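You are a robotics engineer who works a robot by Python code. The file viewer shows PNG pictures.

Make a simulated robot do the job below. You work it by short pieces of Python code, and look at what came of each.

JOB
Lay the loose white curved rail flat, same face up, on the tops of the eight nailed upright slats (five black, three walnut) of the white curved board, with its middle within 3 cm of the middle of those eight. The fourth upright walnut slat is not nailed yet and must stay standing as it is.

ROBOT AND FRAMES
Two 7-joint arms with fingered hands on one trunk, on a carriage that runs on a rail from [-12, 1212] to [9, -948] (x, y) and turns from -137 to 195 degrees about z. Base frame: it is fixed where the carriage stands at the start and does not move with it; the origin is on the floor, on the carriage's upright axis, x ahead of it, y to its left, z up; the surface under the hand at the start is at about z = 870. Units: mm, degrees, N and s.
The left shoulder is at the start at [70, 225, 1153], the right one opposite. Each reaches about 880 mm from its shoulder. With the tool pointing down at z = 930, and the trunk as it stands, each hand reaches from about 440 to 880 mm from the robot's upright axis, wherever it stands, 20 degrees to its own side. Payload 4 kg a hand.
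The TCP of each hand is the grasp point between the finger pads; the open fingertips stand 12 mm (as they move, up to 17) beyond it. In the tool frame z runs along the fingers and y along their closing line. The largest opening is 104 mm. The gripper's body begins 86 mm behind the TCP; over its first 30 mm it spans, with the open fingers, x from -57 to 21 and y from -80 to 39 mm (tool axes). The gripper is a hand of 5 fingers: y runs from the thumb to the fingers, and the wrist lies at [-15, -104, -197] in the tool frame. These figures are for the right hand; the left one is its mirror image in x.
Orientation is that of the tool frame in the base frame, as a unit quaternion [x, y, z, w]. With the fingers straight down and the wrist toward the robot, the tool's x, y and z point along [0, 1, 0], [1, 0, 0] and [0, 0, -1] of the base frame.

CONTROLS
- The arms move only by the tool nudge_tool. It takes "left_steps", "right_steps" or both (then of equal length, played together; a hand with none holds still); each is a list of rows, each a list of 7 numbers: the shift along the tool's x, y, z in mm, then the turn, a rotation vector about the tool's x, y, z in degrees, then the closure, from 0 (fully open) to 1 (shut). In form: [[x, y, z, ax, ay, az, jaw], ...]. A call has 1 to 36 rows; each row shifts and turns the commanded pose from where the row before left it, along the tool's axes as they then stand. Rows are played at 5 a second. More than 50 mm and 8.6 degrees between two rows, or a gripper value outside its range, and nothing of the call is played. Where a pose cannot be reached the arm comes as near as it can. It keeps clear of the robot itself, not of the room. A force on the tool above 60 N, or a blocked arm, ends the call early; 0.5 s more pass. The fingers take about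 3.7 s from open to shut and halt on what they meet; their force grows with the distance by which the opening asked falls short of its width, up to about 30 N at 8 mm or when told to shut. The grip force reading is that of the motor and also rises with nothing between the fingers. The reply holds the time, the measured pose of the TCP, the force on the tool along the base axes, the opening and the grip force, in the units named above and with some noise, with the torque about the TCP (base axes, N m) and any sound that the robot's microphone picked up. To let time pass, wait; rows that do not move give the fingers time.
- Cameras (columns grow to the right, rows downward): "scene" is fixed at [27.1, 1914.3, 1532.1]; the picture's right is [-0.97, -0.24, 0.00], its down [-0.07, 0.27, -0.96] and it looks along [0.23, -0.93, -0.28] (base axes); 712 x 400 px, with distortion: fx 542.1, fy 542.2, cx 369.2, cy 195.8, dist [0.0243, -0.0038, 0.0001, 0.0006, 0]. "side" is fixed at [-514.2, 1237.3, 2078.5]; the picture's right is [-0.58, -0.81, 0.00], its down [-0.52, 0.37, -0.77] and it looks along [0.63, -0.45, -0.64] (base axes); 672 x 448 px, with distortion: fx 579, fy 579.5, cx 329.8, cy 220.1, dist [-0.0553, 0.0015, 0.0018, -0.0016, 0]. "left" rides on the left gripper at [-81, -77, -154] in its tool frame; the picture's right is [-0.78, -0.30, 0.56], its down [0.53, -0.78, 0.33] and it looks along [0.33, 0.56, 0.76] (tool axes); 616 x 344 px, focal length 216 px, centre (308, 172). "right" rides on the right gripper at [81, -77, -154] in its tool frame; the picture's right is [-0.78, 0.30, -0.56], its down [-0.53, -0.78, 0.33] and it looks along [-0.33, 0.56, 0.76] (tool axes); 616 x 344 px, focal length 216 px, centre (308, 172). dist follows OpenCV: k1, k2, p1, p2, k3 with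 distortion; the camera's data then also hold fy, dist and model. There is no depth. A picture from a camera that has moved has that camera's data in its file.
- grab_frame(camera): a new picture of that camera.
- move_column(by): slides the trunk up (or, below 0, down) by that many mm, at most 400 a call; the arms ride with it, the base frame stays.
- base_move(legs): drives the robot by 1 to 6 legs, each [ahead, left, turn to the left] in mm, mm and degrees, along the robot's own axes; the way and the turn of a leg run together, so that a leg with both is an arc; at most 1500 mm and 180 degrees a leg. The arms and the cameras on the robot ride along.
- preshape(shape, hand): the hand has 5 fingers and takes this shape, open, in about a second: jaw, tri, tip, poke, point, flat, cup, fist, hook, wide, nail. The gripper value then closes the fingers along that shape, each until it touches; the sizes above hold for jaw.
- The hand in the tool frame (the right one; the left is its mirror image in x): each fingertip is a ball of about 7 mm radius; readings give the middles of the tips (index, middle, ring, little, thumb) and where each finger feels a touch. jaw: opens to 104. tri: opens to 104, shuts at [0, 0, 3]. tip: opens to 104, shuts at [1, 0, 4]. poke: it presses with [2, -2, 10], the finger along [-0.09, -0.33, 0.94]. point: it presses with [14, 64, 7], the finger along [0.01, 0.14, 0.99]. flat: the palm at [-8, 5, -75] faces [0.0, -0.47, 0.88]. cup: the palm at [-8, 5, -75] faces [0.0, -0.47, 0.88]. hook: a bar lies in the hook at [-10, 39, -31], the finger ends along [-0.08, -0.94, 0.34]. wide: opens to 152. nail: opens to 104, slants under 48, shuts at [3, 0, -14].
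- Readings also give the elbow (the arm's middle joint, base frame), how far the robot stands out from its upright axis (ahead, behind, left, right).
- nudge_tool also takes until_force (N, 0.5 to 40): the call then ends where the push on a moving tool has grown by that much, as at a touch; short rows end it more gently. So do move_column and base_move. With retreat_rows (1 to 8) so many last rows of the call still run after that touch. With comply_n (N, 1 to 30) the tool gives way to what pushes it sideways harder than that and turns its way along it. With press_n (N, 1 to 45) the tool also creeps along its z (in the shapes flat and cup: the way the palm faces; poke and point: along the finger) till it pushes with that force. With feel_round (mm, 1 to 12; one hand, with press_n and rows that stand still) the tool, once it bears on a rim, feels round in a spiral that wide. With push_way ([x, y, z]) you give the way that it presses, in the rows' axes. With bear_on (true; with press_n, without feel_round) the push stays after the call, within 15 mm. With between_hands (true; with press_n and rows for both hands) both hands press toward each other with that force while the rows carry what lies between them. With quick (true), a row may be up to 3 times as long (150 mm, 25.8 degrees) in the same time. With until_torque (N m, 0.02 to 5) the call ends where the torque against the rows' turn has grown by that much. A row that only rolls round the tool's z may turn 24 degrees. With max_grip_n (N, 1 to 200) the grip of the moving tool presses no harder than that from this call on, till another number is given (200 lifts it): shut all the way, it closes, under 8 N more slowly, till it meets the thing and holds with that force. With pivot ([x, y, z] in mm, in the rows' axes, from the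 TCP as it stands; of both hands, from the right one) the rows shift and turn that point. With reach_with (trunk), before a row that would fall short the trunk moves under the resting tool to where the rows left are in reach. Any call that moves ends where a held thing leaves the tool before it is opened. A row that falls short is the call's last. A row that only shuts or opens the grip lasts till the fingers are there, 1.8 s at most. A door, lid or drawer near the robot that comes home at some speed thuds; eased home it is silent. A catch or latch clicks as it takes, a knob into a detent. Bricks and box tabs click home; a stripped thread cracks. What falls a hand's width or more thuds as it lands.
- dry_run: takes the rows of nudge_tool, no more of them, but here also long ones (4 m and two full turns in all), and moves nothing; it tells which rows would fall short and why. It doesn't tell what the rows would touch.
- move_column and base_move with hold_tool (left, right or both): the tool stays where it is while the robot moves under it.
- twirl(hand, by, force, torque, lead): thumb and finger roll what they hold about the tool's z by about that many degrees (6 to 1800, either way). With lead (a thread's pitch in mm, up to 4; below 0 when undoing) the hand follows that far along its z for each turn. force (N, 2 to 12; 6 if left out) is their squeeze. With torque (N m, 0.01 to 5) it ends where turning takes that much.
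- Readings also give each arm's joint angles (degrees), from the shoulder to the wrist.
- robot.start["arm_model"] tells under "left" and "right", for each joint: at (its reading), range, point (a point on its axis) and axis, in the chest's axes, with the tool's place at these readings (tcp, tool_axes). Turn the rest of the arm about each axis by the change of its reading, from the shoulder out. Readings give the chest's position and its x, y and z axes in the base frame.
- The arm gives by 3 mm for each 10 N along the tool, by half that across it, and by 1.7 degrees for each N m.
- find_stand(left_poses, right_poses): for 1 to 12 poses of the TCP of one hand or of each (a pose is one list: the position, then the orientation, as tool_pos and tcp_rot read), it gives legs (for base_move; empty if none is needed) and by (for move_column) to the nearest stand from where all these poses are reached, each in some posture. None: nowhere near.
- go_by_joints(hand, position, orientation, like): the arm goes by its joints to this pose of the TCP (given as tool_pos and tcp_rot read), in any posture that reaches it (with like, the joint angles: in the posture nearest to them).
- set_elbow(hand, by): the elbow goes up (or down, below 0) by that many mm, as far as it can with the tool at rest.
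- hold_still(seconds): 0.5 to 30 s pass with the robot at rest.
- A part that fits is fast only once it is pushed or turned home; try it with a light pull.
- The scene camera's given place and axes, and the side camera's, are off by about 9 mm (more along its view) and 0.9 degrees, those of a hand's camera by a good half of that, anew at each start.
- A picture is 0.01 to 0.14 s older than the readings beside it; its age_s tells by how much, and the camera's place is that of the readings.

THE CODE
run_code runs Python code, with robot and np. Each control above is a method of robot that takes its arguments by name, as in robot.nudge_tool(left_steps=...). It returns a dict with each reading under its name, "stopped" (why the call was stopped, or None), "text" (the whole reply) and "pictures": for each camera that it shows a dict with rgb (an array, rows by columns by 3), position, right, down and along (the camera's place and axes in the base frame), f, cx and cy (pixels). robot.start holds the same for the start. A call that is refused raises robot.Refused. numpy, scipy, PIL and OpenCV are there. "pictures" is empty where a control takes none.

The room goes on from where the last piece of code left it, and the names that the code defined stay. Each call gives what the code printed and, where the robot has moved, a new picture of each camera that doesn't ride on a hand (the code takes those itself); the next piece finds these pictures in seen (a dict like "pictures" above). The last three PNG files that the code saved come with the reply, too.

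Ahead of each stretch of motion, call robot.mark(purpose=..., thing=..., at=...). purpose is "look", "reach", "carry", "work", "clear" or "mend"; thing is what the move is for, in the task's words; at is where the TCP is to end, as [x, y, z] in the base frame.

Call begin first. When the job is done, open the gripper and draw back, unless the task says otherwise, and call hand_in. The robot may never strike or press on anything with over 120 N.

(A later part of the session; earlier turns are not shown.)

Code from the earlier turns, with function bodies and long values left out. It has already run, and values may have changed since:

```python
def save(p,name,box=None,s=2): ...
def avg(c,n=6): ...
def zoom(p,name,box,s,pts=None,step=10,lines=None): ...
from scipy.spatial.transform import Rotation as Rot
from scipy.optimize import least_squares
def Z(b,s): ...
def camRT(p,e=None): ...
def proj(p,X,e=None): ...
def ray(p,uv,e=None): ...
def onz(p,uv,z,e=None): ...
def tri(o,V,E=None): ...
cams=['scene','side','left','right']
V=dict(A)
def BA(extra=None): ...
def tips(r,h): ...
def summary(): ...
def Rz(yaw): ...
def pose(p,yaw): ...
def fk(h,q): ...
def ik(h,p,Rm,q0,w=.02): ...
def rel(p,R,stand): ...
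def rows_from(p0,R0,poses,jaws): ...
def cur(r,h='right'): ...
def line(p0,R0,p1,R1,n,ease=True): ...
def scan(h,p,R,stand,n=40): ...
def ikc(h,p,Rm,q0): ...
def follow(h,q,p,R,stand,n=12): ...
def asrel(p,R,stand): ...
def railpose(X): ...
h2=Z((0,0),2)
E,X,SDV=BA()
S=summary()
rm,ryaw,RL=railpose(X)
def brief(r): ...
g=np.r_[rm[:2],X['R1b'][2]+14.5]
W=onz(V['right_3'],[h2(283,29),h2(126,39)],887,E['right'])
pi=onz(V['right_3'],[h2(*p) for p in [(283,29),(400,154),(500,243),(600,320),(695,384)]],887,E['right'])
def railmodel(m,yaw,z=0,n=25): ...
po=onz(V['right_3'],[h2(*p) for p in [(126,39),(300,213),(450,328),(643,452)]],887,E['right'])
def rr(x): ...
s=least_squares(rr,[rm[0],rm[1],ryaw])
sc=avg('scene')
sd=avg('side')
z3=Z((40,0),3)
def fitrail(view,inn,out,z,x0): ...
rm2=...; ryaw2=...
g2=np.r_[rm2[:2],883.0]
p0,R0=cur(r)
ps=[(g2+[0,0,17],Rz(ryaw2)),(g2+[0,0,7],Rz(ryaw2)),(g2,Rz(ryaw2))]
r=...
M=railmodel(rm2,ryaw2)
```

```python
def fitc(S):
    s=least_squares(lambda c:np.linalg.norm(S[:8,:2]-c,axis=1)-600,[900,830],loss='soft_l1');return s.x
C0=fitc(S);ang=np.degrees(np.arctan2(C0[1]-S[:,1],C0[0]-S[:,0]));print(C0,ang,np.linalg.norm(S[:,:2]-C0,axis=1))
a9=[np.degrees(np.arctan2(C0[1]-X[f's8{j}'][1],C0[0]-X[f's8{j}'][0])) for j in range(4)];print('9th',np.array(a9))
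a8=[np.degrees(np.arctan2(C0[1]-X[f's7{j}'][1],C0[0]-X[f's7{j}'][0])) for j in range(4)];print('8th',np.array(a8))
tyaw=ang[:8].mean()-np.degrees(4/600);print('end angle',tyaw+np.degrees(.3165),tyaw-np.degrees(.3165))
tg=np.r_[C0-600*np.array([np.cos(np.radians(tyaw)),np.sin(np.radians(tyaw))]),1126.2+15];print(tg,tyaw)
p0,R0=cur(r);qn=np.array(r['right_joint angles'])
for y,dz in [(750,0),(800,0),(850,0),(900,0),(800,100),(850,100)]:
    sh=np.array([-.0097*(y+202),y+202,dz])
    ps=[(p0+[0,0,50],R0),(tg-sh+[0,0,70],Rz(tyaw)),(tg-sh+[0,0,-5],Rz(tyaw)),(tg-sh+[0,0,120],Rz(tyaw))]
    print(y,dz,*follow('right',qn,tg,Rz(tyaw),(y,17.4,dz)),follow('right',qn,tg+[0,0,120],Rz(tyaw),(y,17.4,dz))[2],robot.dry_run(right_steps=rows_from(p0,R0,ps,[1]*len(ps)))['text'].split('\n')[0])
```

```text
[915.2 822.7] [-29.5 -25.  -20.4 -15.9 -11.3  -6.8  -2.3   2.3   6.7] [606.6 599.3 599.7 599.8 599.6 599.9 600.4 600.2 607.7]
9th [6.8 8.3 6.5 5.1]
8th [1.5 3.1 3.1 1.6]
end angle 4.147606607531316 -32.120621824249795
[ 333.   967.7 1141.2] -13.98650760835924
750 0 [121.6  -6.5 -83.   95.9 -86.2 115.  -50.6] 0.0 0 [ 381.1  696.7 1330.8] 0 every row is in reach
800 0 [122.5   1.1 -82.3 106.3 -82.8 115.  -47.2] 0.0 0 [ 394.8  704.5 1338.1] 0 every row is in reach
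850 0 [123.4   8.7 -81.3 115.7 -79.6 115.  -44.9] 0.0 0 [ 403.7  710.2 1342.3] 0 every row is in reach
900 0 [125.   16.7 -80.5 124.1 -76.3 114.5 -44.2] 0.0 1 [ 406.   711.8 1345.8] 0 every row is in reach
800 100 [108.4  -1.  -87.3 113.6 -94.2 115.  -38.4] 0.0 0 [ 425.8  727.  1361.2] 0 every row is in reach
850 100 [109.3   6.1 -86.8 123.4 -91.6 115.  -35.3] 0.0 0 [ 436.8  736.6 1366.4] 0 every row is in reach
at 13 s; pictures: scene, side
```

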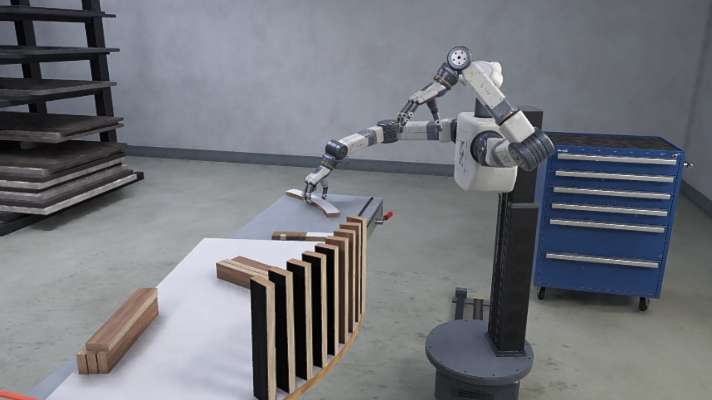

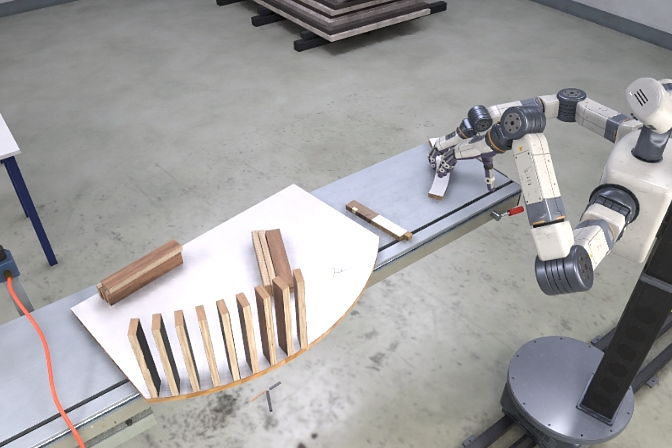

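```python
def here(p,R,stand,r):
    a,b,C,c=rel(p,R,stand); Cn=Rot.from_matrix(np.array(r['chest axes']).T)
    return Cn.apply(a)+np.array(r['chest position']),Cn*Rot.from_matrix(b)
for s2 in [(900,0,0),(950,0,0),(950,-10,0),(1000,-10,0),(1000,-15,0),(950,-10,100),(1050,-20,0)]:
    ps=[(p0+[0,0,50],R0)]+[here(tg+[0,0,z],Rz(tyaw),s2,r) for z in (70,-5,120)]
    print(s2,ps[1][0],*follow('right',qn,tg,Rz(tyaw),s2),follow('right',qn,tg+[0,0,120],Rz(tyaw),s2)[2],robot.dry_run(right_steps=rows_from(p0,R0,ps,[1]*len(ps)))['text'].split('\n')[0])
```

```text
(900, 0, 0) [ 308.1  -35.9 1210.9] [121.8   2.3 -77.4 114.1 -85.6 110.8 -56.3] 0.0 4 [ 348.3  681.1 1336.3] 3 every row is in reach
(950, 0, 0) [ 323.4  -83.5 1210.9] [122.6  11.1 -77.4 121.9 -83.5 109.7 -57.1] 0.0 5 [ 342.5  678.9 1338.7] 3 every row is in reach
(950, -10, 0) [ 297.9  -29.4 1210.9] [121.    3.  -75.9 116.4 -88.2 107.2 -63.8] 0.0 8 [ 305.7  667.3 1332.8] 7 every row is in reach
(1000, -10, 0) [ 321.3  -73.7 1210.9] [121.2  12.3 -76.1 123.1 -86.9 105.9 -66.2] 0.0 9 [ 291.7  664.2 1331.4] 7 every row is in reach
(1000, -15, 0) [ 308.9  -46.3 1210.9] [120.3   8.2 -75.5 120.3 -89.2 104.4 -69.5] 0.0 11 [ 272.5  661.  1328.6] 9 every row is in reach
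(950, -10, 100) [ 297.9  -29.5 1110.9] [ 105.5   -0.2  -82.2  124.1 -102.8  110.2  -55.7] 0.0 5 [ 346.2  680.4 1346.3] 8 every row is in reach
(1050, -20, 0) [ 324.8  -59.6 1210.9] [119.2  13.6 -75.5 122.8 -90.6 101.2 -76.7] 0.0 14 [ 230.3  658.2 1320.9] 12 every row is in reach
at 13 s; pictures: scene, side
```

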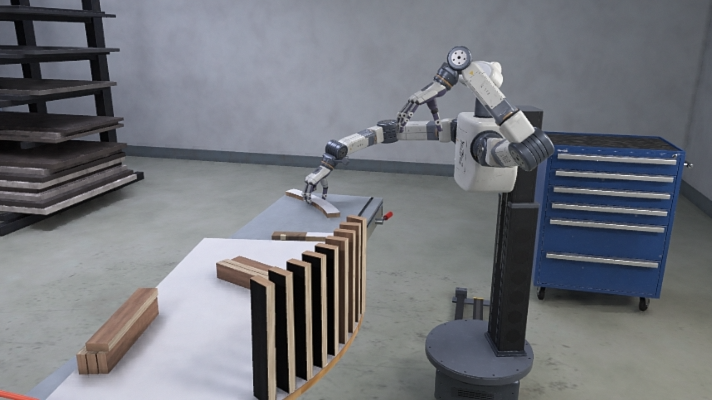

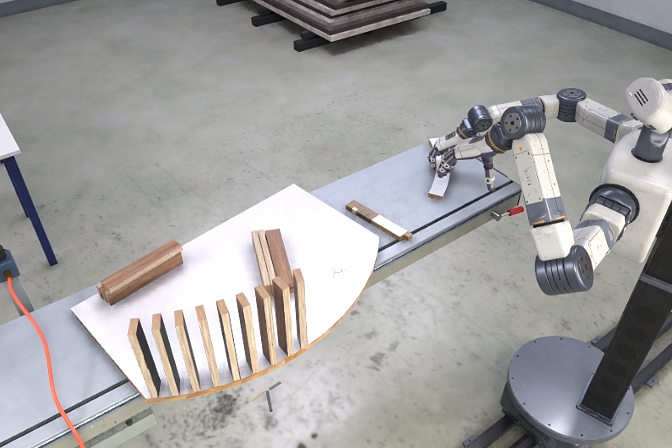

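```python
s2=(1000,-15,0)
pc,Rc=here(tg+[60,0,80],Rz(tyaw),s2,r)
def bez(P,R0,R1,n):
    from math import comb
    P=np.array(P,float);k=len(P)-1;u=np.linspace(0,1,400)
    B=sum(comb(k,i)*((1-u)**(k-i)*u**i)[:,None]*P[i] for i in range(k+1))
    L=np.r_[0,np.cumsum(np.linalg.norm(np.diff(B,axis=0),axis=1))];L/=L[-1]
    rv=(R1*R0.inv()).as_rotvec();out=[]
    for i in range(1,n+1):
        s=i/n;s=.25*s+.75*(3*s*s-2*s**3)
        out.append((np.array([np.interp(s,L,B[:,j]) for j in range(3)]),Rot.from_rotvec(rv*max(0,(s-.05)/.95))*R0))
    return out
ps=bez([p0,p0+[0,0,220],pc],R0,Rc,17)
rows=rows_from(p0,R0,ps,[1]*len(ps))
d=robot.dry_run(right_steps=rows);print(pc,d['text'])
robot.mark(purpose='carry',thing='loose white curved rail',at=[float(v) for v in tg])
if 'every row' in d['text']:
    r=robot.nudge_tool(right_steps=rows);brief(r)
Mt=R0.inv().apply(M-p0)
V['right_6']=avg('right');p1,R1=cur(r)
zoom(V['right_6'],'a.png',(40,0,440,300),3,lines=[proj(V['right_6'],R1.apply(Mt)+p1,E['right'])],step=20)
```

```text
[ 359.6  -14.2 1220.9] every row is in reach
right fingertips at the last pose, as now bent (base frame): [[386.0, 4.0, 1219.0], [391.0, -13.0, 1219.0], [362.0, -40.0, 1285.0], [365.0, -50.0, 1290.0], [333.0, -23.0, 1220.0]]
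{'stopped': None, 't': 16.7, 'right_tool_pos': [361.9, -14.0, 1223.3], 'right_tcp_rot': [0.587, 0.809, -0.001, -0.001], 'right_contact_force': [-0.3, -0.4, -2.7], 'right_torque': [0.0, 0.01, -0.02], 'right_opening': 40.6, 'right_grasp_force': 24.9, 'right_shape': 'tri', 'right_fingertips': [[9.3, 28.9, 4.0], [-8.9, 29.1, 4.2], [-24.5, -3.4, -65.4], [-36.7, -5.8, -71.0], [0.6, -30.0, 2.4]], 'right_touch': [[8.8, 25.6, 3.5], [-8.4, 25.0, 4.3], None, None, [-0.6, -24.7, 3.0]], 'right_joint angles': [131.4, 9.1, -81.2, 101.2, -83.7, 98.0, -87.7], 'right_elbow': [388.9, -356.3, 1378.4], "right joints allow a turn about the tool's z of": [70.0, -80.0], 'robot x, y, heading': [-1.0, -207.9, 17.4], 'chest position': [1.9, -202.1, 1152.9]}
at 17 s; pictures: scene, side, a.png
```

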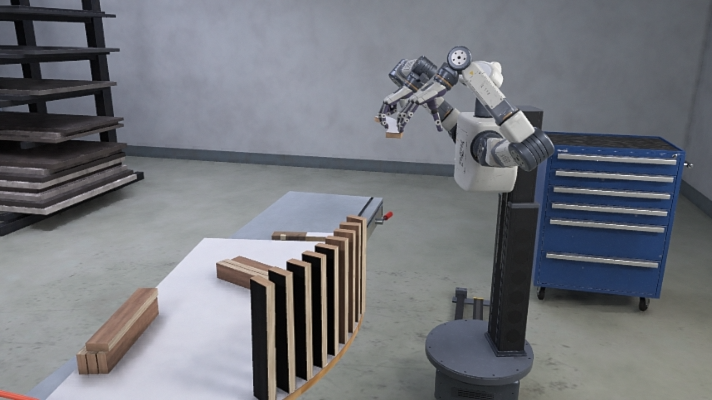

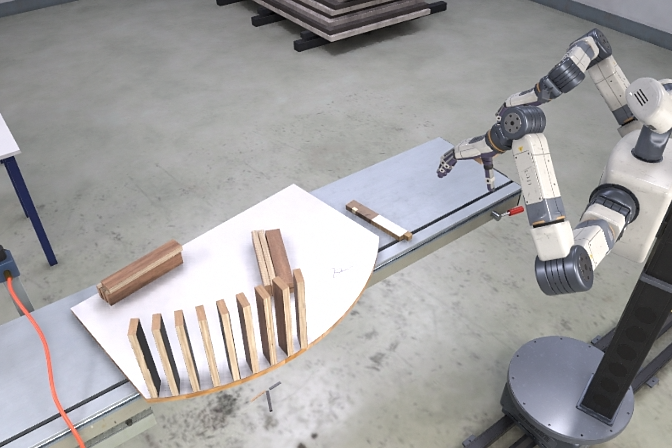

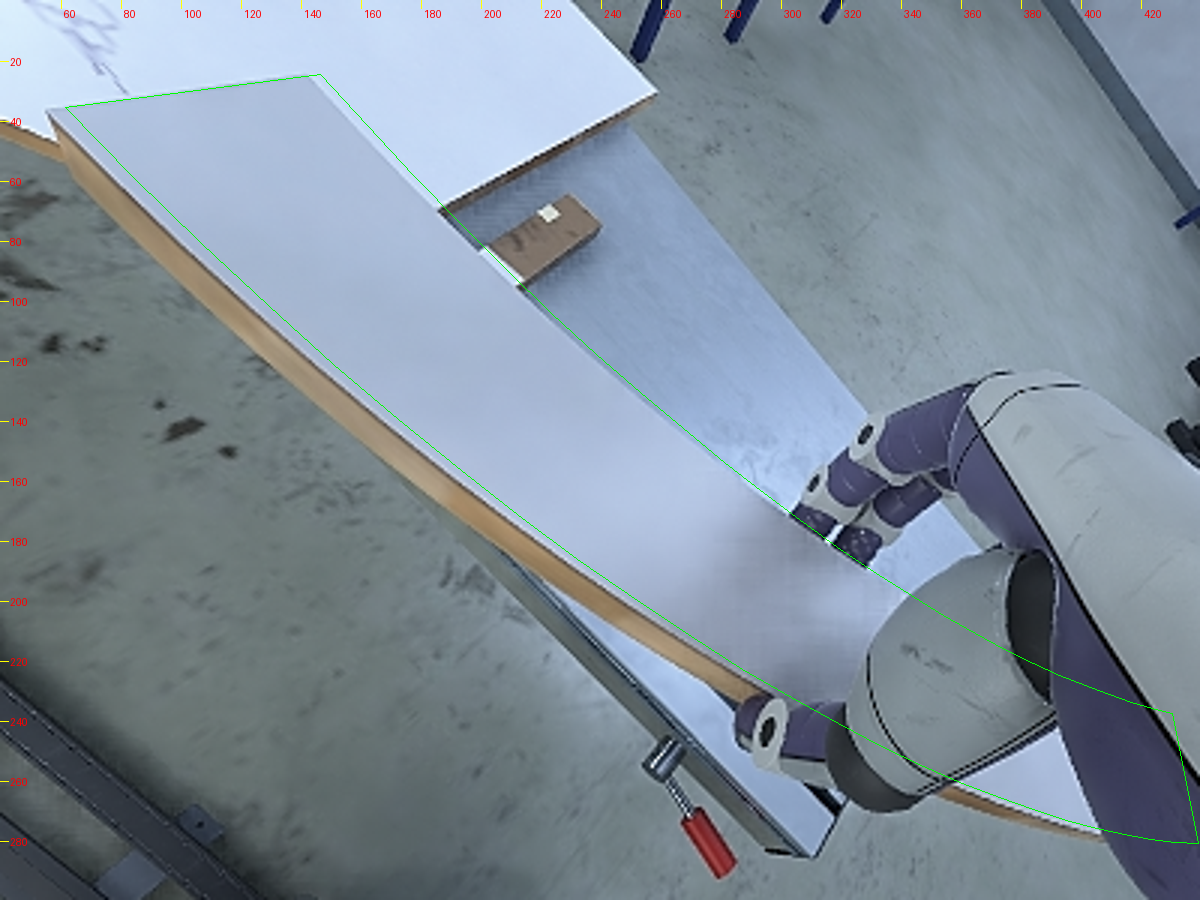

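```python
r=robot.base_move(legs=[[14,1218,-32.3]]);print(r['text'])
V['right_7']=avg('right');V['left_7']=avg('left');p1,R1=cur(r)
def slatlines(v,e): return [proj(v,[X[f's{i}{j%4}'] for j in range(5)],e) for i in range(9)]
for c,f in (('right','a.png'),('left','b.png')):
    v=V[c+'_7'];zoom(v,f,(0,0,616,344),2.4,lines=[proj(v,R1.apply(Mt)+p1,E[c])]+slatlines(v,E[c]),step=50)
```

```text
t: 23.4
left_tool_pos: [461.1, 1336.4, 1268.5]
left_tcp_rot: [0.799, 0.602, 0.0, 0.0]
left_contact_force: [0.5, 0.1, -0.6]
left_torque: [0.0, 0.01, 0.01]
left_opening: 103.9
left_grasp_force: 0.0
left_shape: jaw
left_fingertips: [[-6.0, 57.3, 3.2], [10.8, 59.0, 3.9], [28.1, 59.8, 0.6], [43.0, 57.2, -18.2], [0.1, -59.0, 2.6]]
left_joint angles: [5.0, 100.8, 48.5, 106.0, 103.5, -102.5, 24.5]
left_elbow: [212.9, 1537.4, 1229.1]
right_tool_pos: [394.4, 985.9, 1222.7]
right_tcp_rot: [0.794, 0.608, -0.001, -0.001]
right_contact_force: [0.1, 0.1, -1.3]
right_torque: [0.01, 0.04, -0.02]
right_opening: 40.6
right_grasp_force: 24.5
right_shape: tri
right_fingertips: [[8.2, 29.3, 4.3], [-8.2, 29.1, 3.7], [-24.5, -3.4, -65.4], [-36.7, -5.8, -71.0], [0.6, -30.0, 2.4]]
right_touch: [[8.9, 25.7, 4.5], [-7.8, 25.9, 4.1], -, -, [-0.6, -24.3, 2.8]]
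right_joint angles: [131.4, 9.1, -81.2, 101.3, -83.8, 97.9, -87.7]
right_elbow: [231.2, 684.9, 1380.5]
trunk travel left (down, up): [-648.0, 292.0]
robot x, y, heading: [-11.0, 1020.9, -15.8]
stands out: [738.0, 236.0, 625.0, 2138.0]
chest position: [-9.7, 1023.5, 1151.6]
chest axes: [[0.9622, -0.2722, 0.0], [0.2722, 0.9622, -0.0005], [0.0001, 0.0005, 1.0]]
at 23 s; pictures: scene, side, a.png, b.png
```

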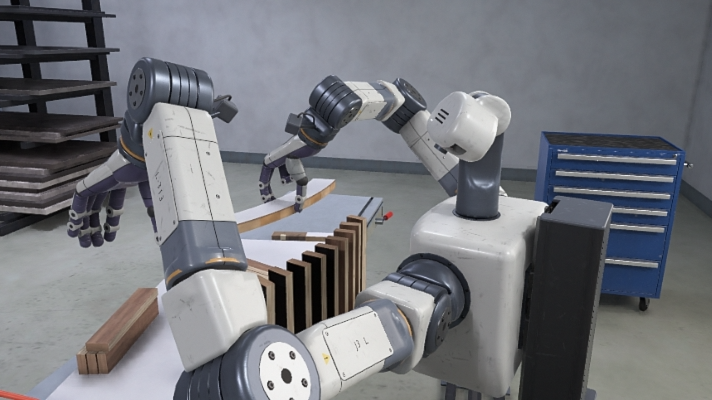

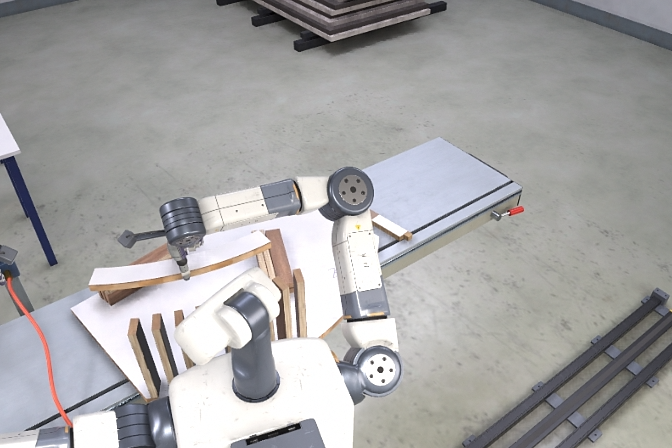

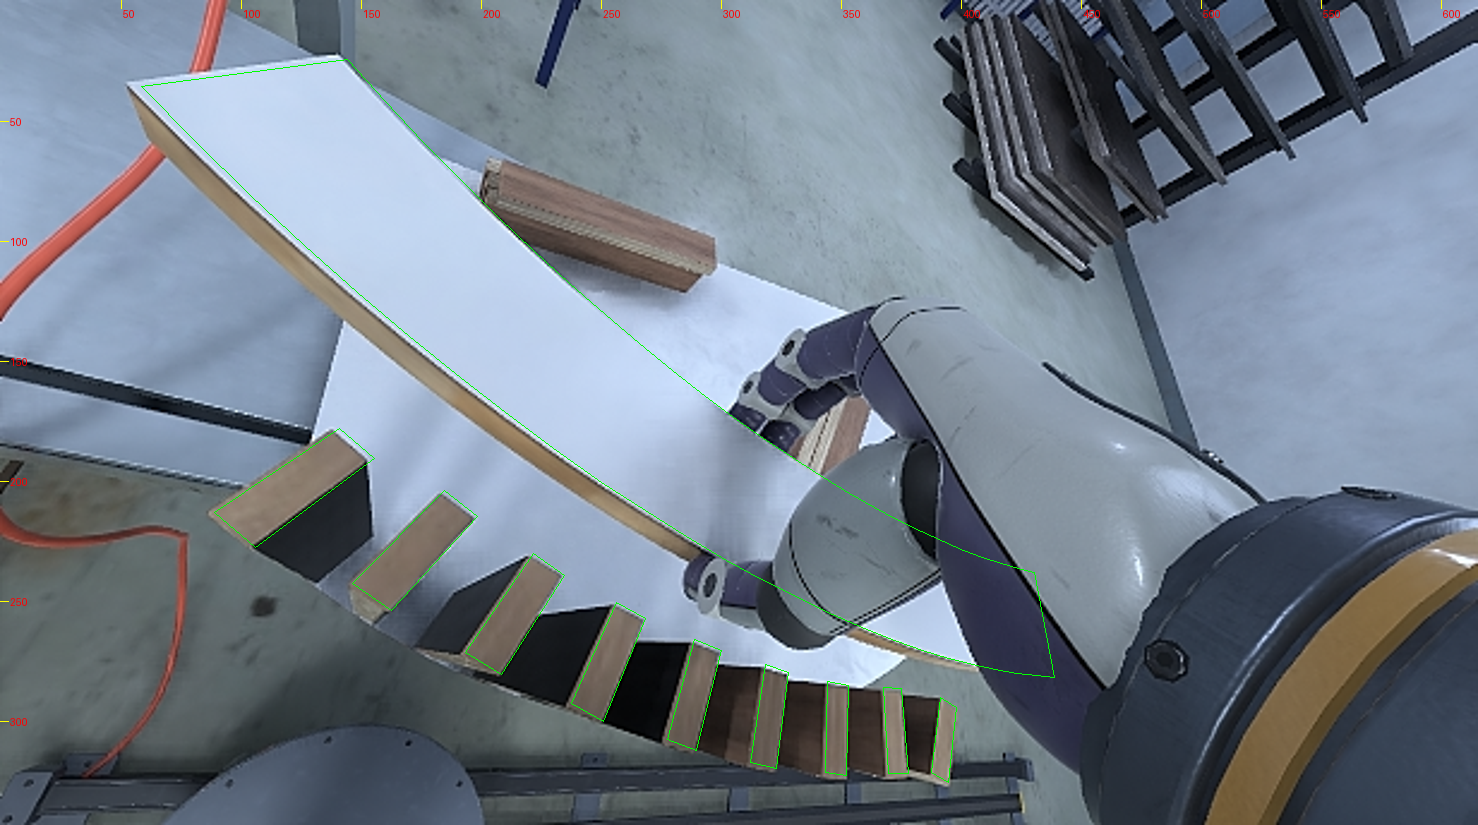

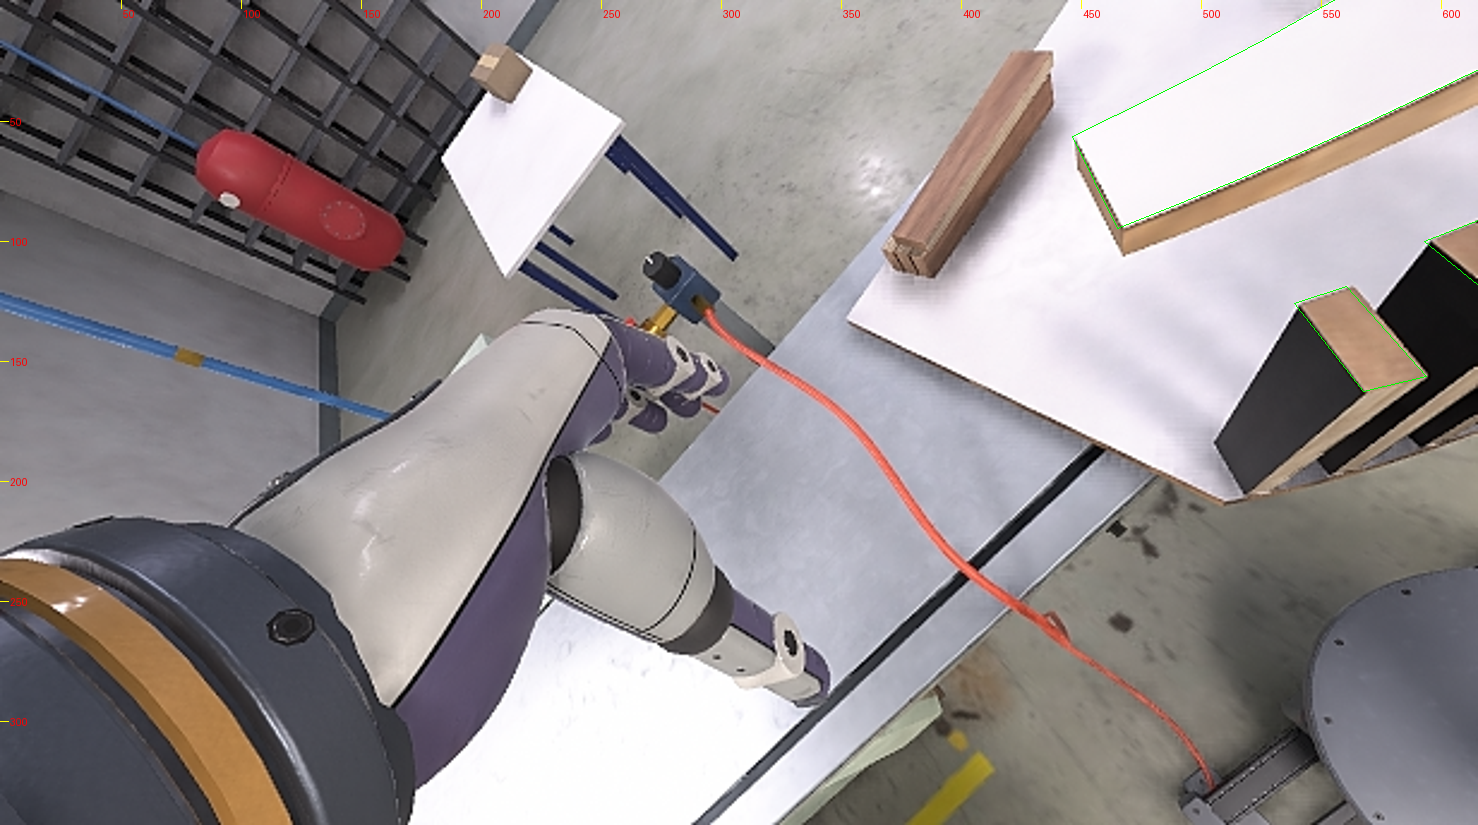

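```python
V['side_7']=avg('side');V['scene_7']=avg('scene')
Mw=R1.apply(Mt)+p1;cor=Mw[[0,-2,24,25]];cor=np.r_[cor,cor-[0,0,18]]
zoom(V['side_7'],'a.png',(80,220,310,340),6,pts=proj(V['side_7'],cor,E['side']),lines=slatlines(V['side_7'],E['side']))
zoom(V['scene_7'],'b.png',(230,160,380,280),8,pts=proj(V['scene_7'],cor,E['scene']),lines=slatlines(V['scene_7'],E['scene']))
zoom(V['left_7'],'c.png',(430,20,616,180),6,pts=proj(V['left_7'],cor,E['left']))
```

```text
at 23 s; pictures: a.png, b.png, c.png
```

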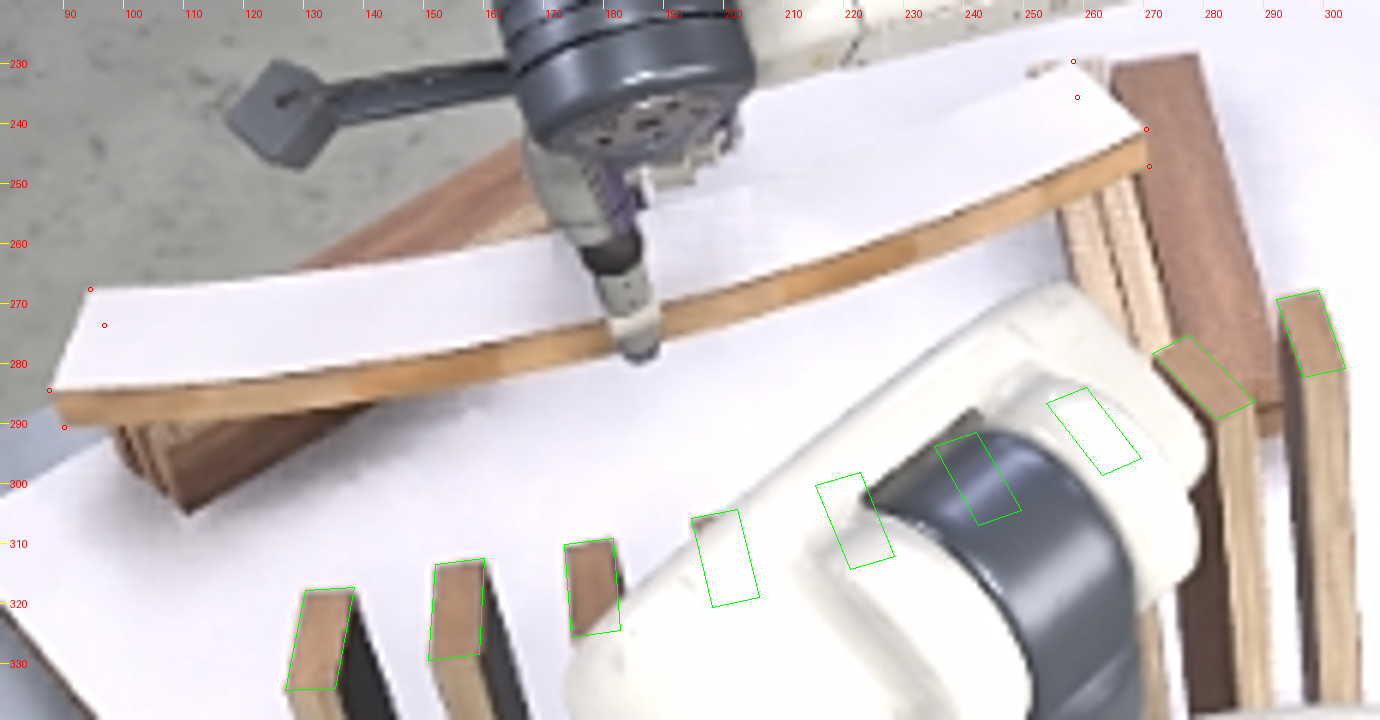

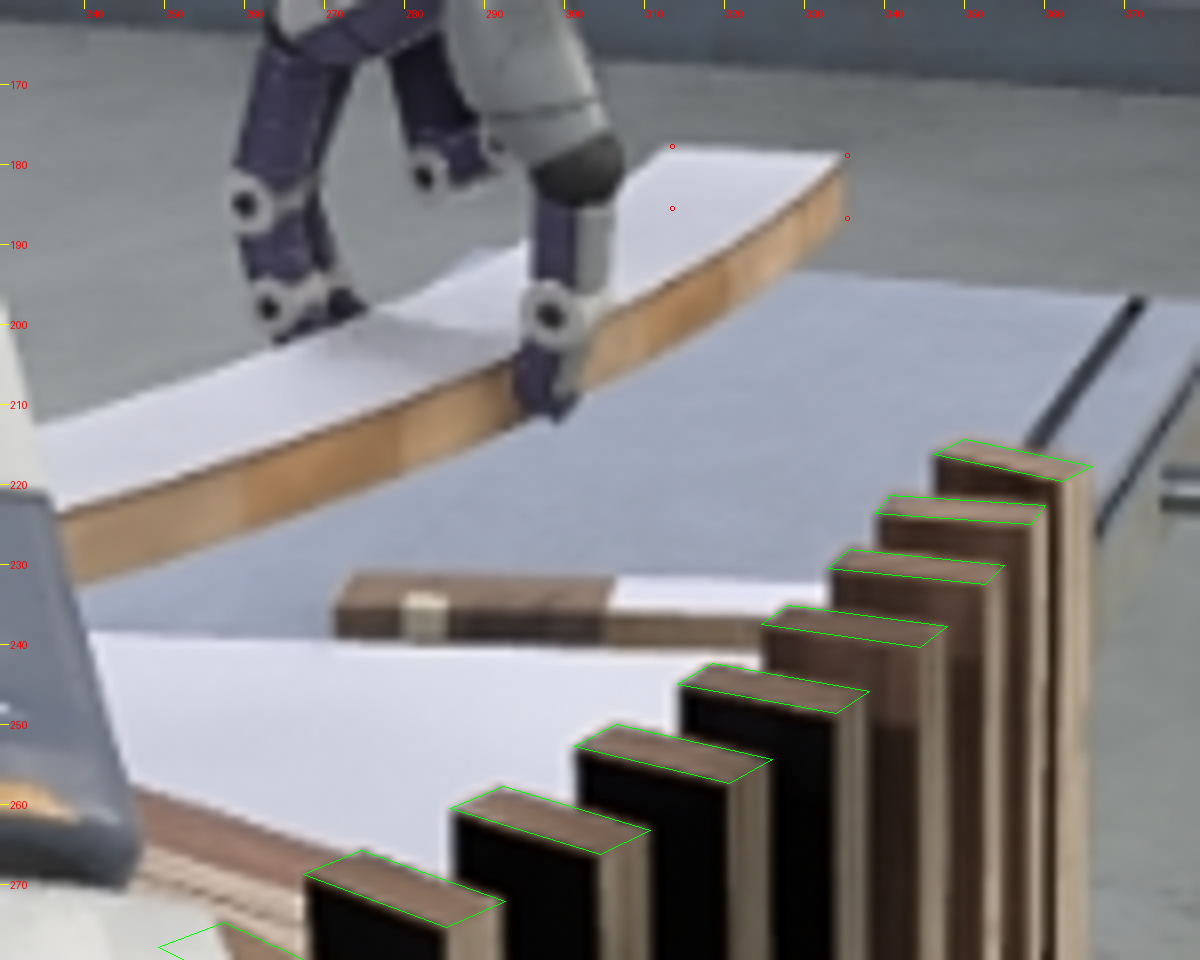

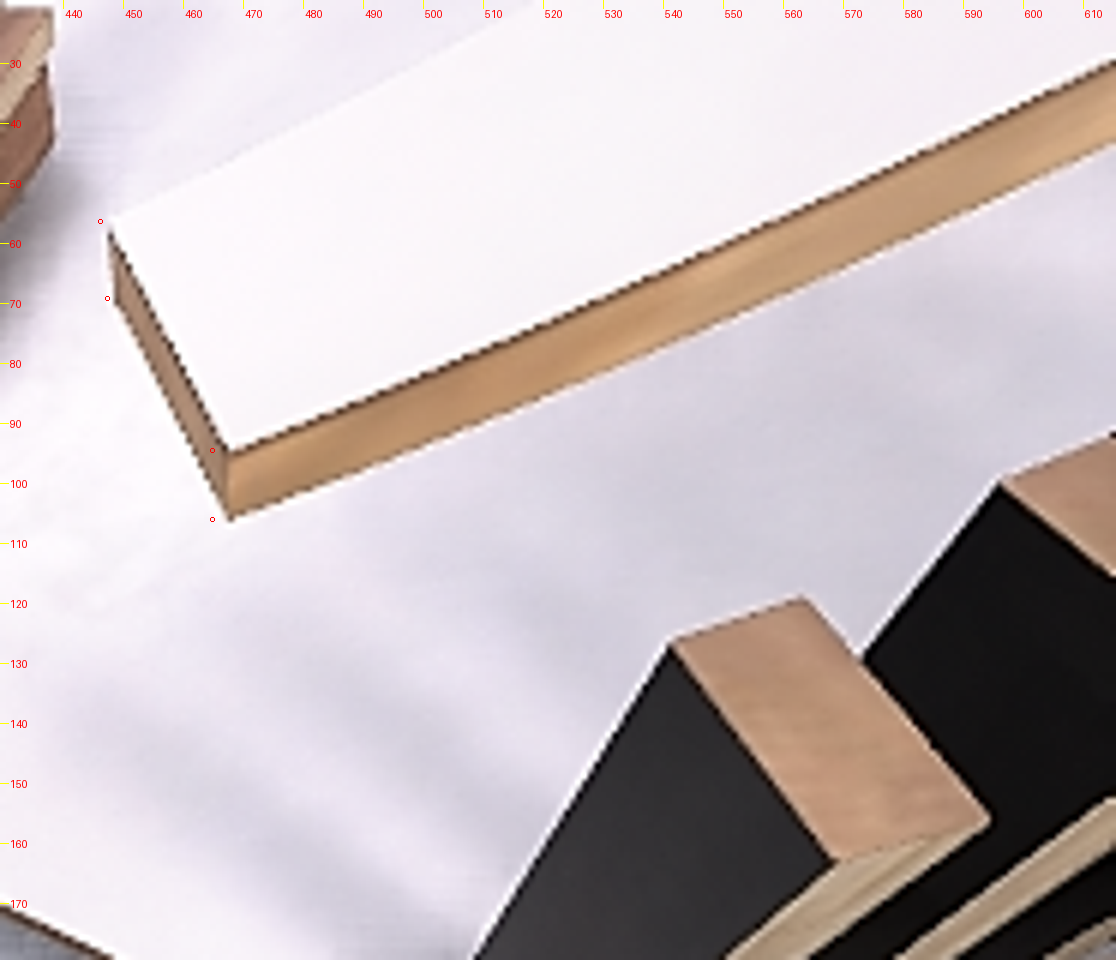

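```python
off=R0.inv().apply(rm2-p0);print(off)
r=robot.grab_frame(camera='right') if False else r
p1,R1=cur(r)
Rt=Rz(tyaw);pt=np.r_[tg[:2],1126.2+18.3]-Rt.apply(off);print(pt)
ps=bez([p1,pt+[0,0,60],pt+[0,0,10]],R1,Rt,7)
rows=rows_from(p1,R1,ps,[1]*len(ps))
d=robot.dry_run(right_steps=rows+[[0,0,16,0,0,0,1],[0,0,-110,0,0,0,1]]);print(d['text'])
robot.mark(purpose='carry',thing='loose white curved rail',at=[float(v) for v in pt])
if 'every row' in d['text']:
    r=robot.nudge_tool(right_steps=rows);brief(r)
Mg=railmodel(np.r_[tg[:2],1144.5],tyaw)
def check(dz):
    W={c:avg(c) for c in cams}
    zoom(W['side'],'a.png',(100,240,320,360),6,lines=[proj(W['side'],Mg+[0,0,dz],E['side'])]+slatlines(W['side'],E['side'])[8:])
    zoom(W['scene'],'b.png',(230,180,380,300),8,lines=[proj(W['scene'],Mg+[0,0,dz],E['scene'])]+slatlines(W['scene'],E['scene'])[8:])
    save({'rgb':np.concatenate([W['left']['rgb'],W['right']['rgb']])},'c.png')
    return W
W=check(10)
```

```text
[-1.3  0.7 -3.3]
[ 332.6  969.1 1141.2]
every row is in reach
right fingertips at the last pose, as now bent (base frame): [[363.0, 969.0, 1241.0], [359.0, 954.0, 1241.0], [323.0, 945.0, 1311.0], [319.0, 934.0, 1316.0], [304.0, 976.0, 1242.0]]
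{'stopped': None, 't': 25.1, 'right_tool_pos': [332.9, 967.8, 1151.4], 'right_tcp_rot': [0.788, 0.616, 0.001, 0.001], 'right_contact_force': [0.8, -0.5, -1.8], 'right_torque': [0.0, -0.01, 0.01], 'right_opening': 40.6, 'right_grasp_force': 25.2, 'right_shape': 'tri', 'right_fingertips': [[8.2, 29.3, 4.3], [-8.2, 29.1, 3.7], [-24.5, -3.4, -65.4], [-36.7, -5.8, -71.0], [0.6, -30.0, 2.4]], 'right_touch': [[8.6, 24.4, 4.0], [-8.5, 24.6, 3.8], None, None, [-0.4, -25.1, 2.6]], 'right_joint angles': [132.2, 14.0, -84.3, 121.5, -82.4, 92.2, -73.5], 'right_elbow': [213.6, 660.1, 1382.3], "right joints allow a turn about the tool's z of": [290.0, -90.0], 'robot x, y, heading': [-11.0, 1021.0, -15.8], 'chest position': [-10.8, 1023.9, 1152.8]}
at 25 s; pictures: scene, side, a.png, b.png, c.png
```

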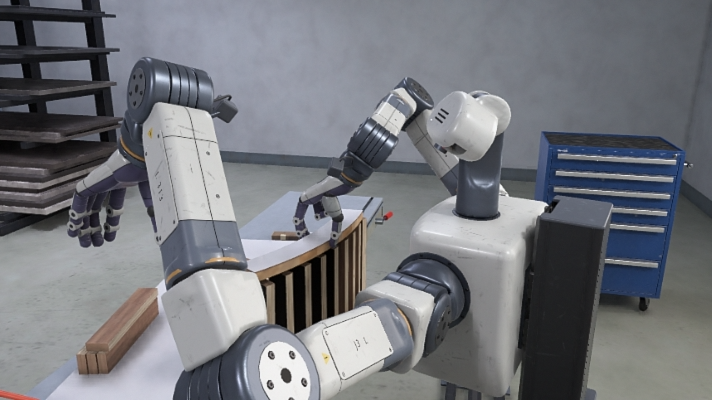

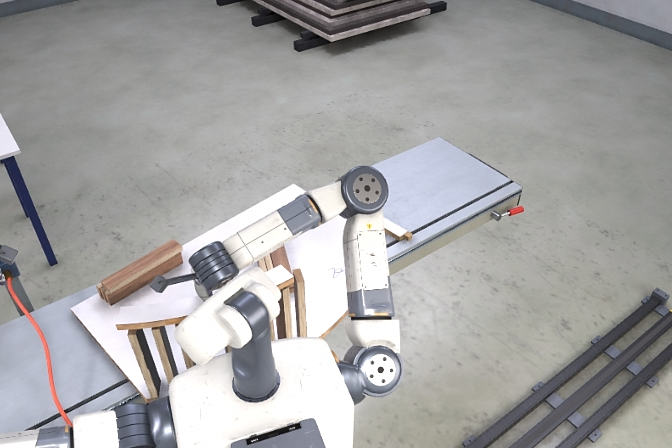

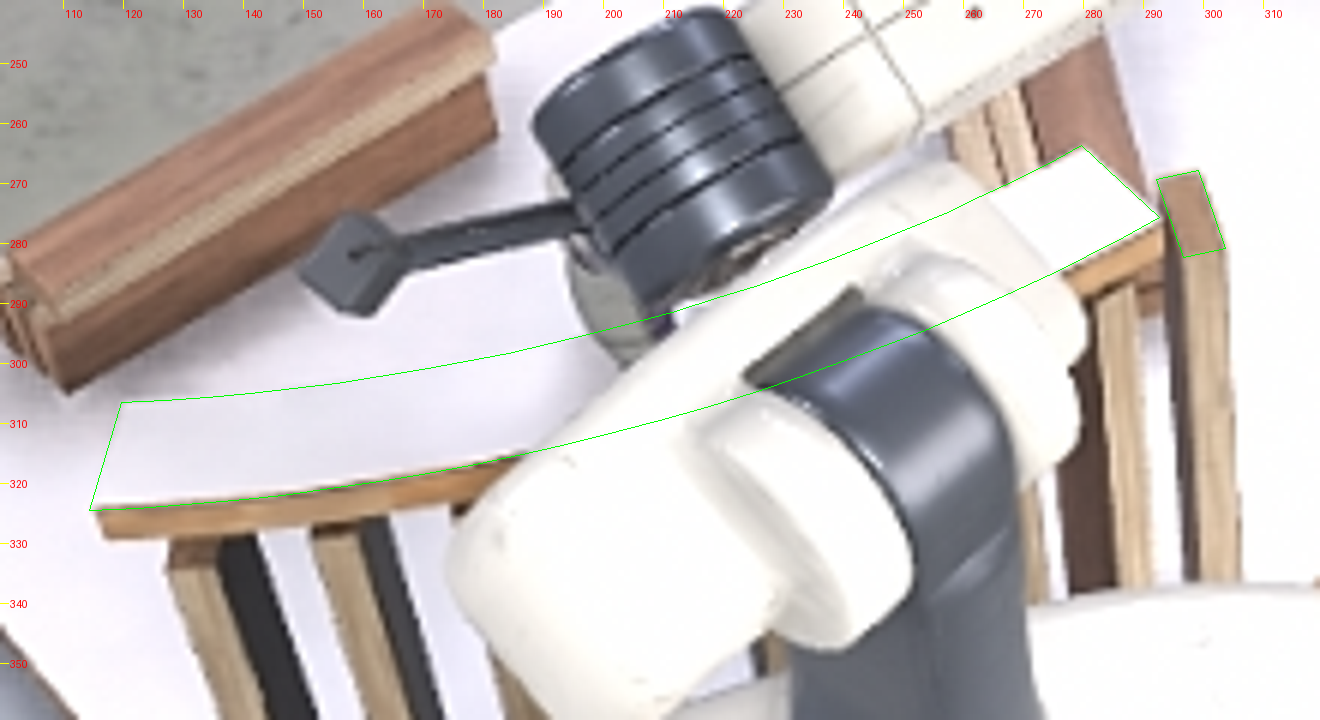

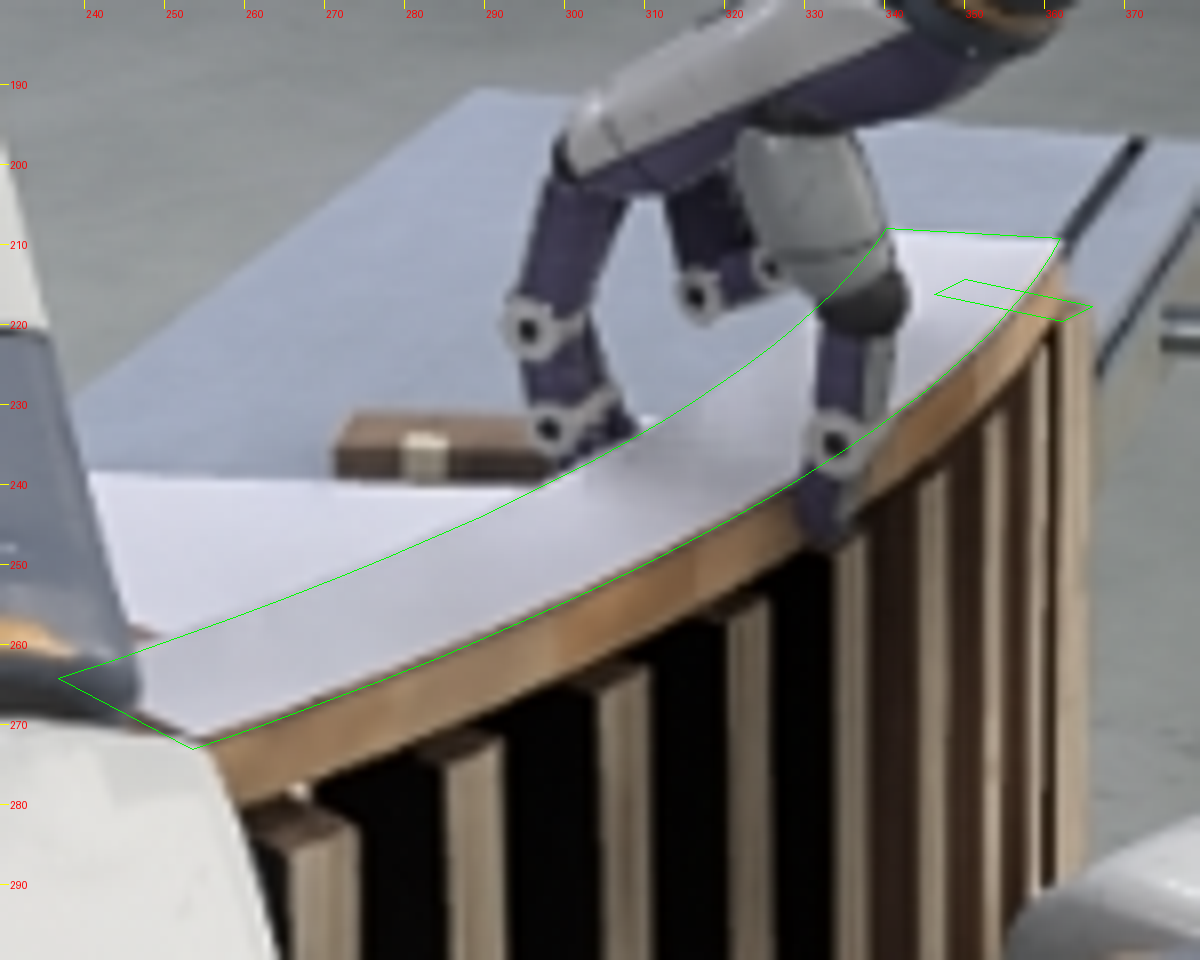

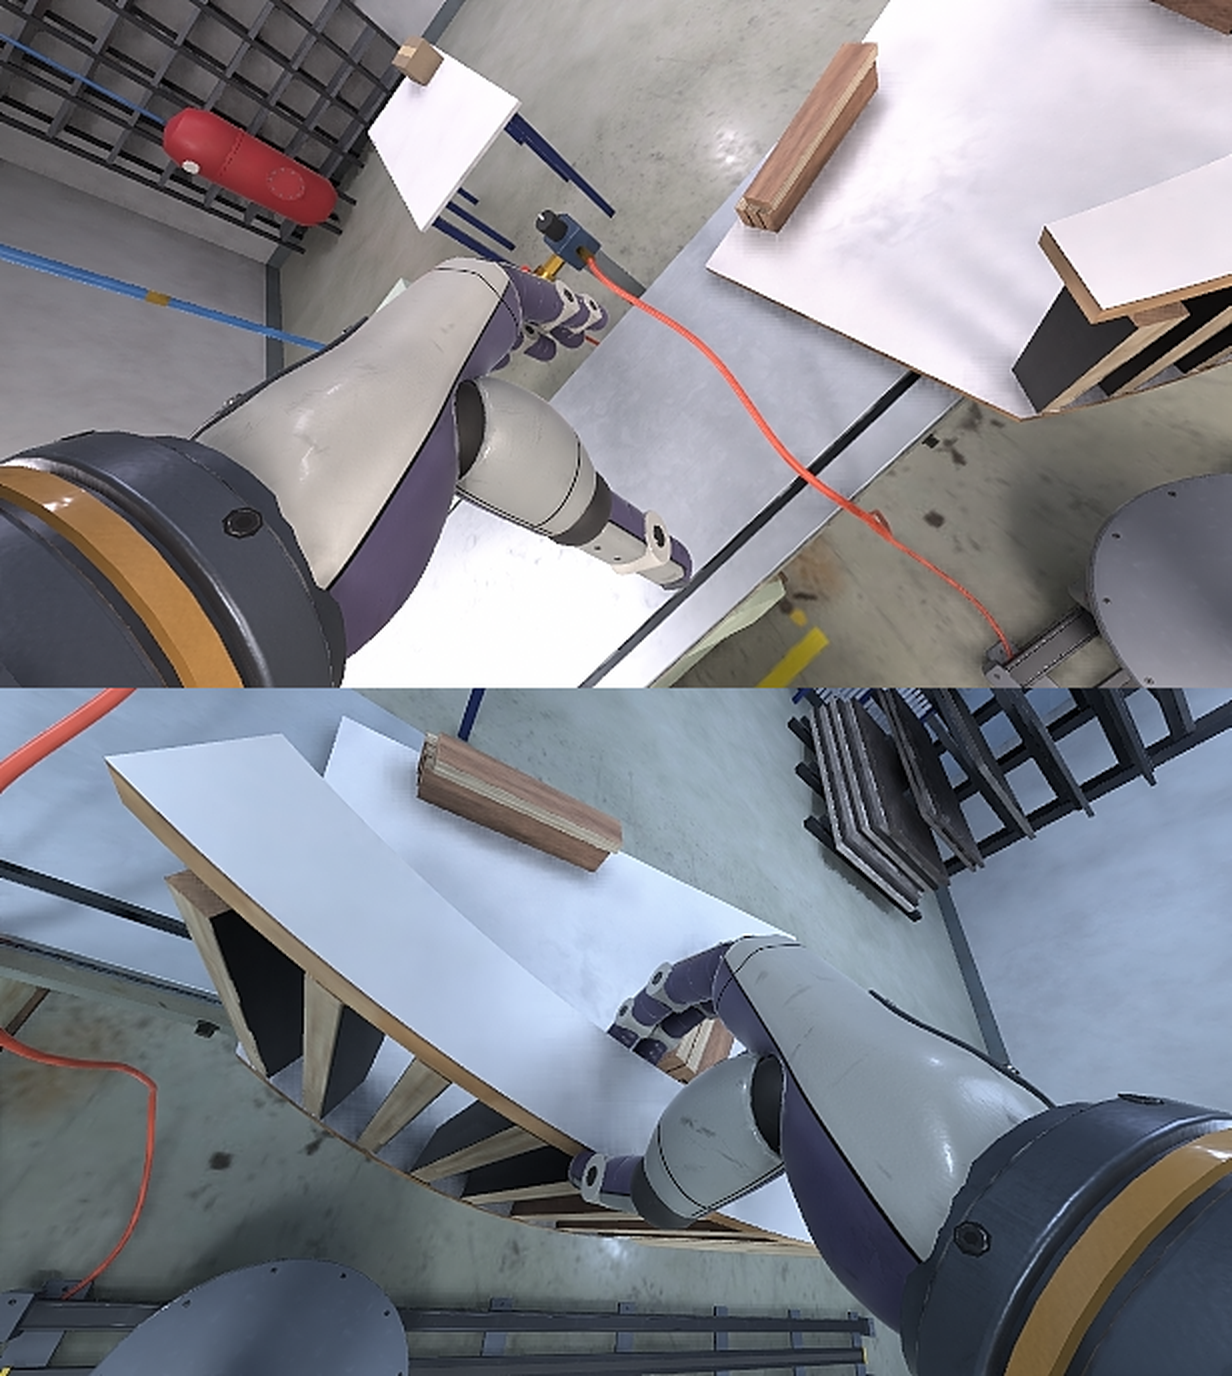

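```python
r=robot.nudge_tool(right_steps=[[1,0,4,0,0,0,1],[0.5,0,3,0,0,0,1],[0,0,2,0,0,0,1],[0,0,1.5,0,0,0,1],[0,0,1.2,0,0,0,1],[0,0,1,0,0,0,1]],until_force=3);brief(r)
W=check(0)
```

```text
{'stopped': "stopped in row 6 (right hand): the force on the tool changed by as much as was asked; the commanded pose now lies on the row's line, as far along as the tool got", 't': 26.9, 'right_tool_pos': [333.3, 969.8, 1140.9], 'right_tcp_rot': [0.788, 0.616, 0.0, 0.001], 'right_contact_force': [-0.1, 0.5, -0.7], 'right_torque': [0.03, 0.01, 0.0], 'right_opening': 40.6, 'right_grasp_force': 25.1, 'right_shape': 'tri', 'right_fingertips': [[8.2, 29.3, 4.3], [-8.2, 29.1, 3.7], [-24.5, -3.4, -65.4], [-36.7, -5.8, -71.0], [0.6, -30.0, 2.4]], 'right_touch': [[8.2, 25.3, 3.6], [-7.4, 24.2, 3.1], None, None, [-1.1, -24.8, 2.6]], 'right_joint angles': [131.5, 13.4, -85.1, 122.2, -83.5, 91.7, -72.4], 'right_elbow': [221.9, 661.7, 1376.5], "right joints allow a turn about the tool's z of": [290.0, -90.0], 'robot x, y, heading': [-11.0, 1021.0, -15.8], 'chest position': [-10.8, 1023.9, 1152.7]}
at 27 s; pictures: scene, side, a.png, b.png, c.png
```

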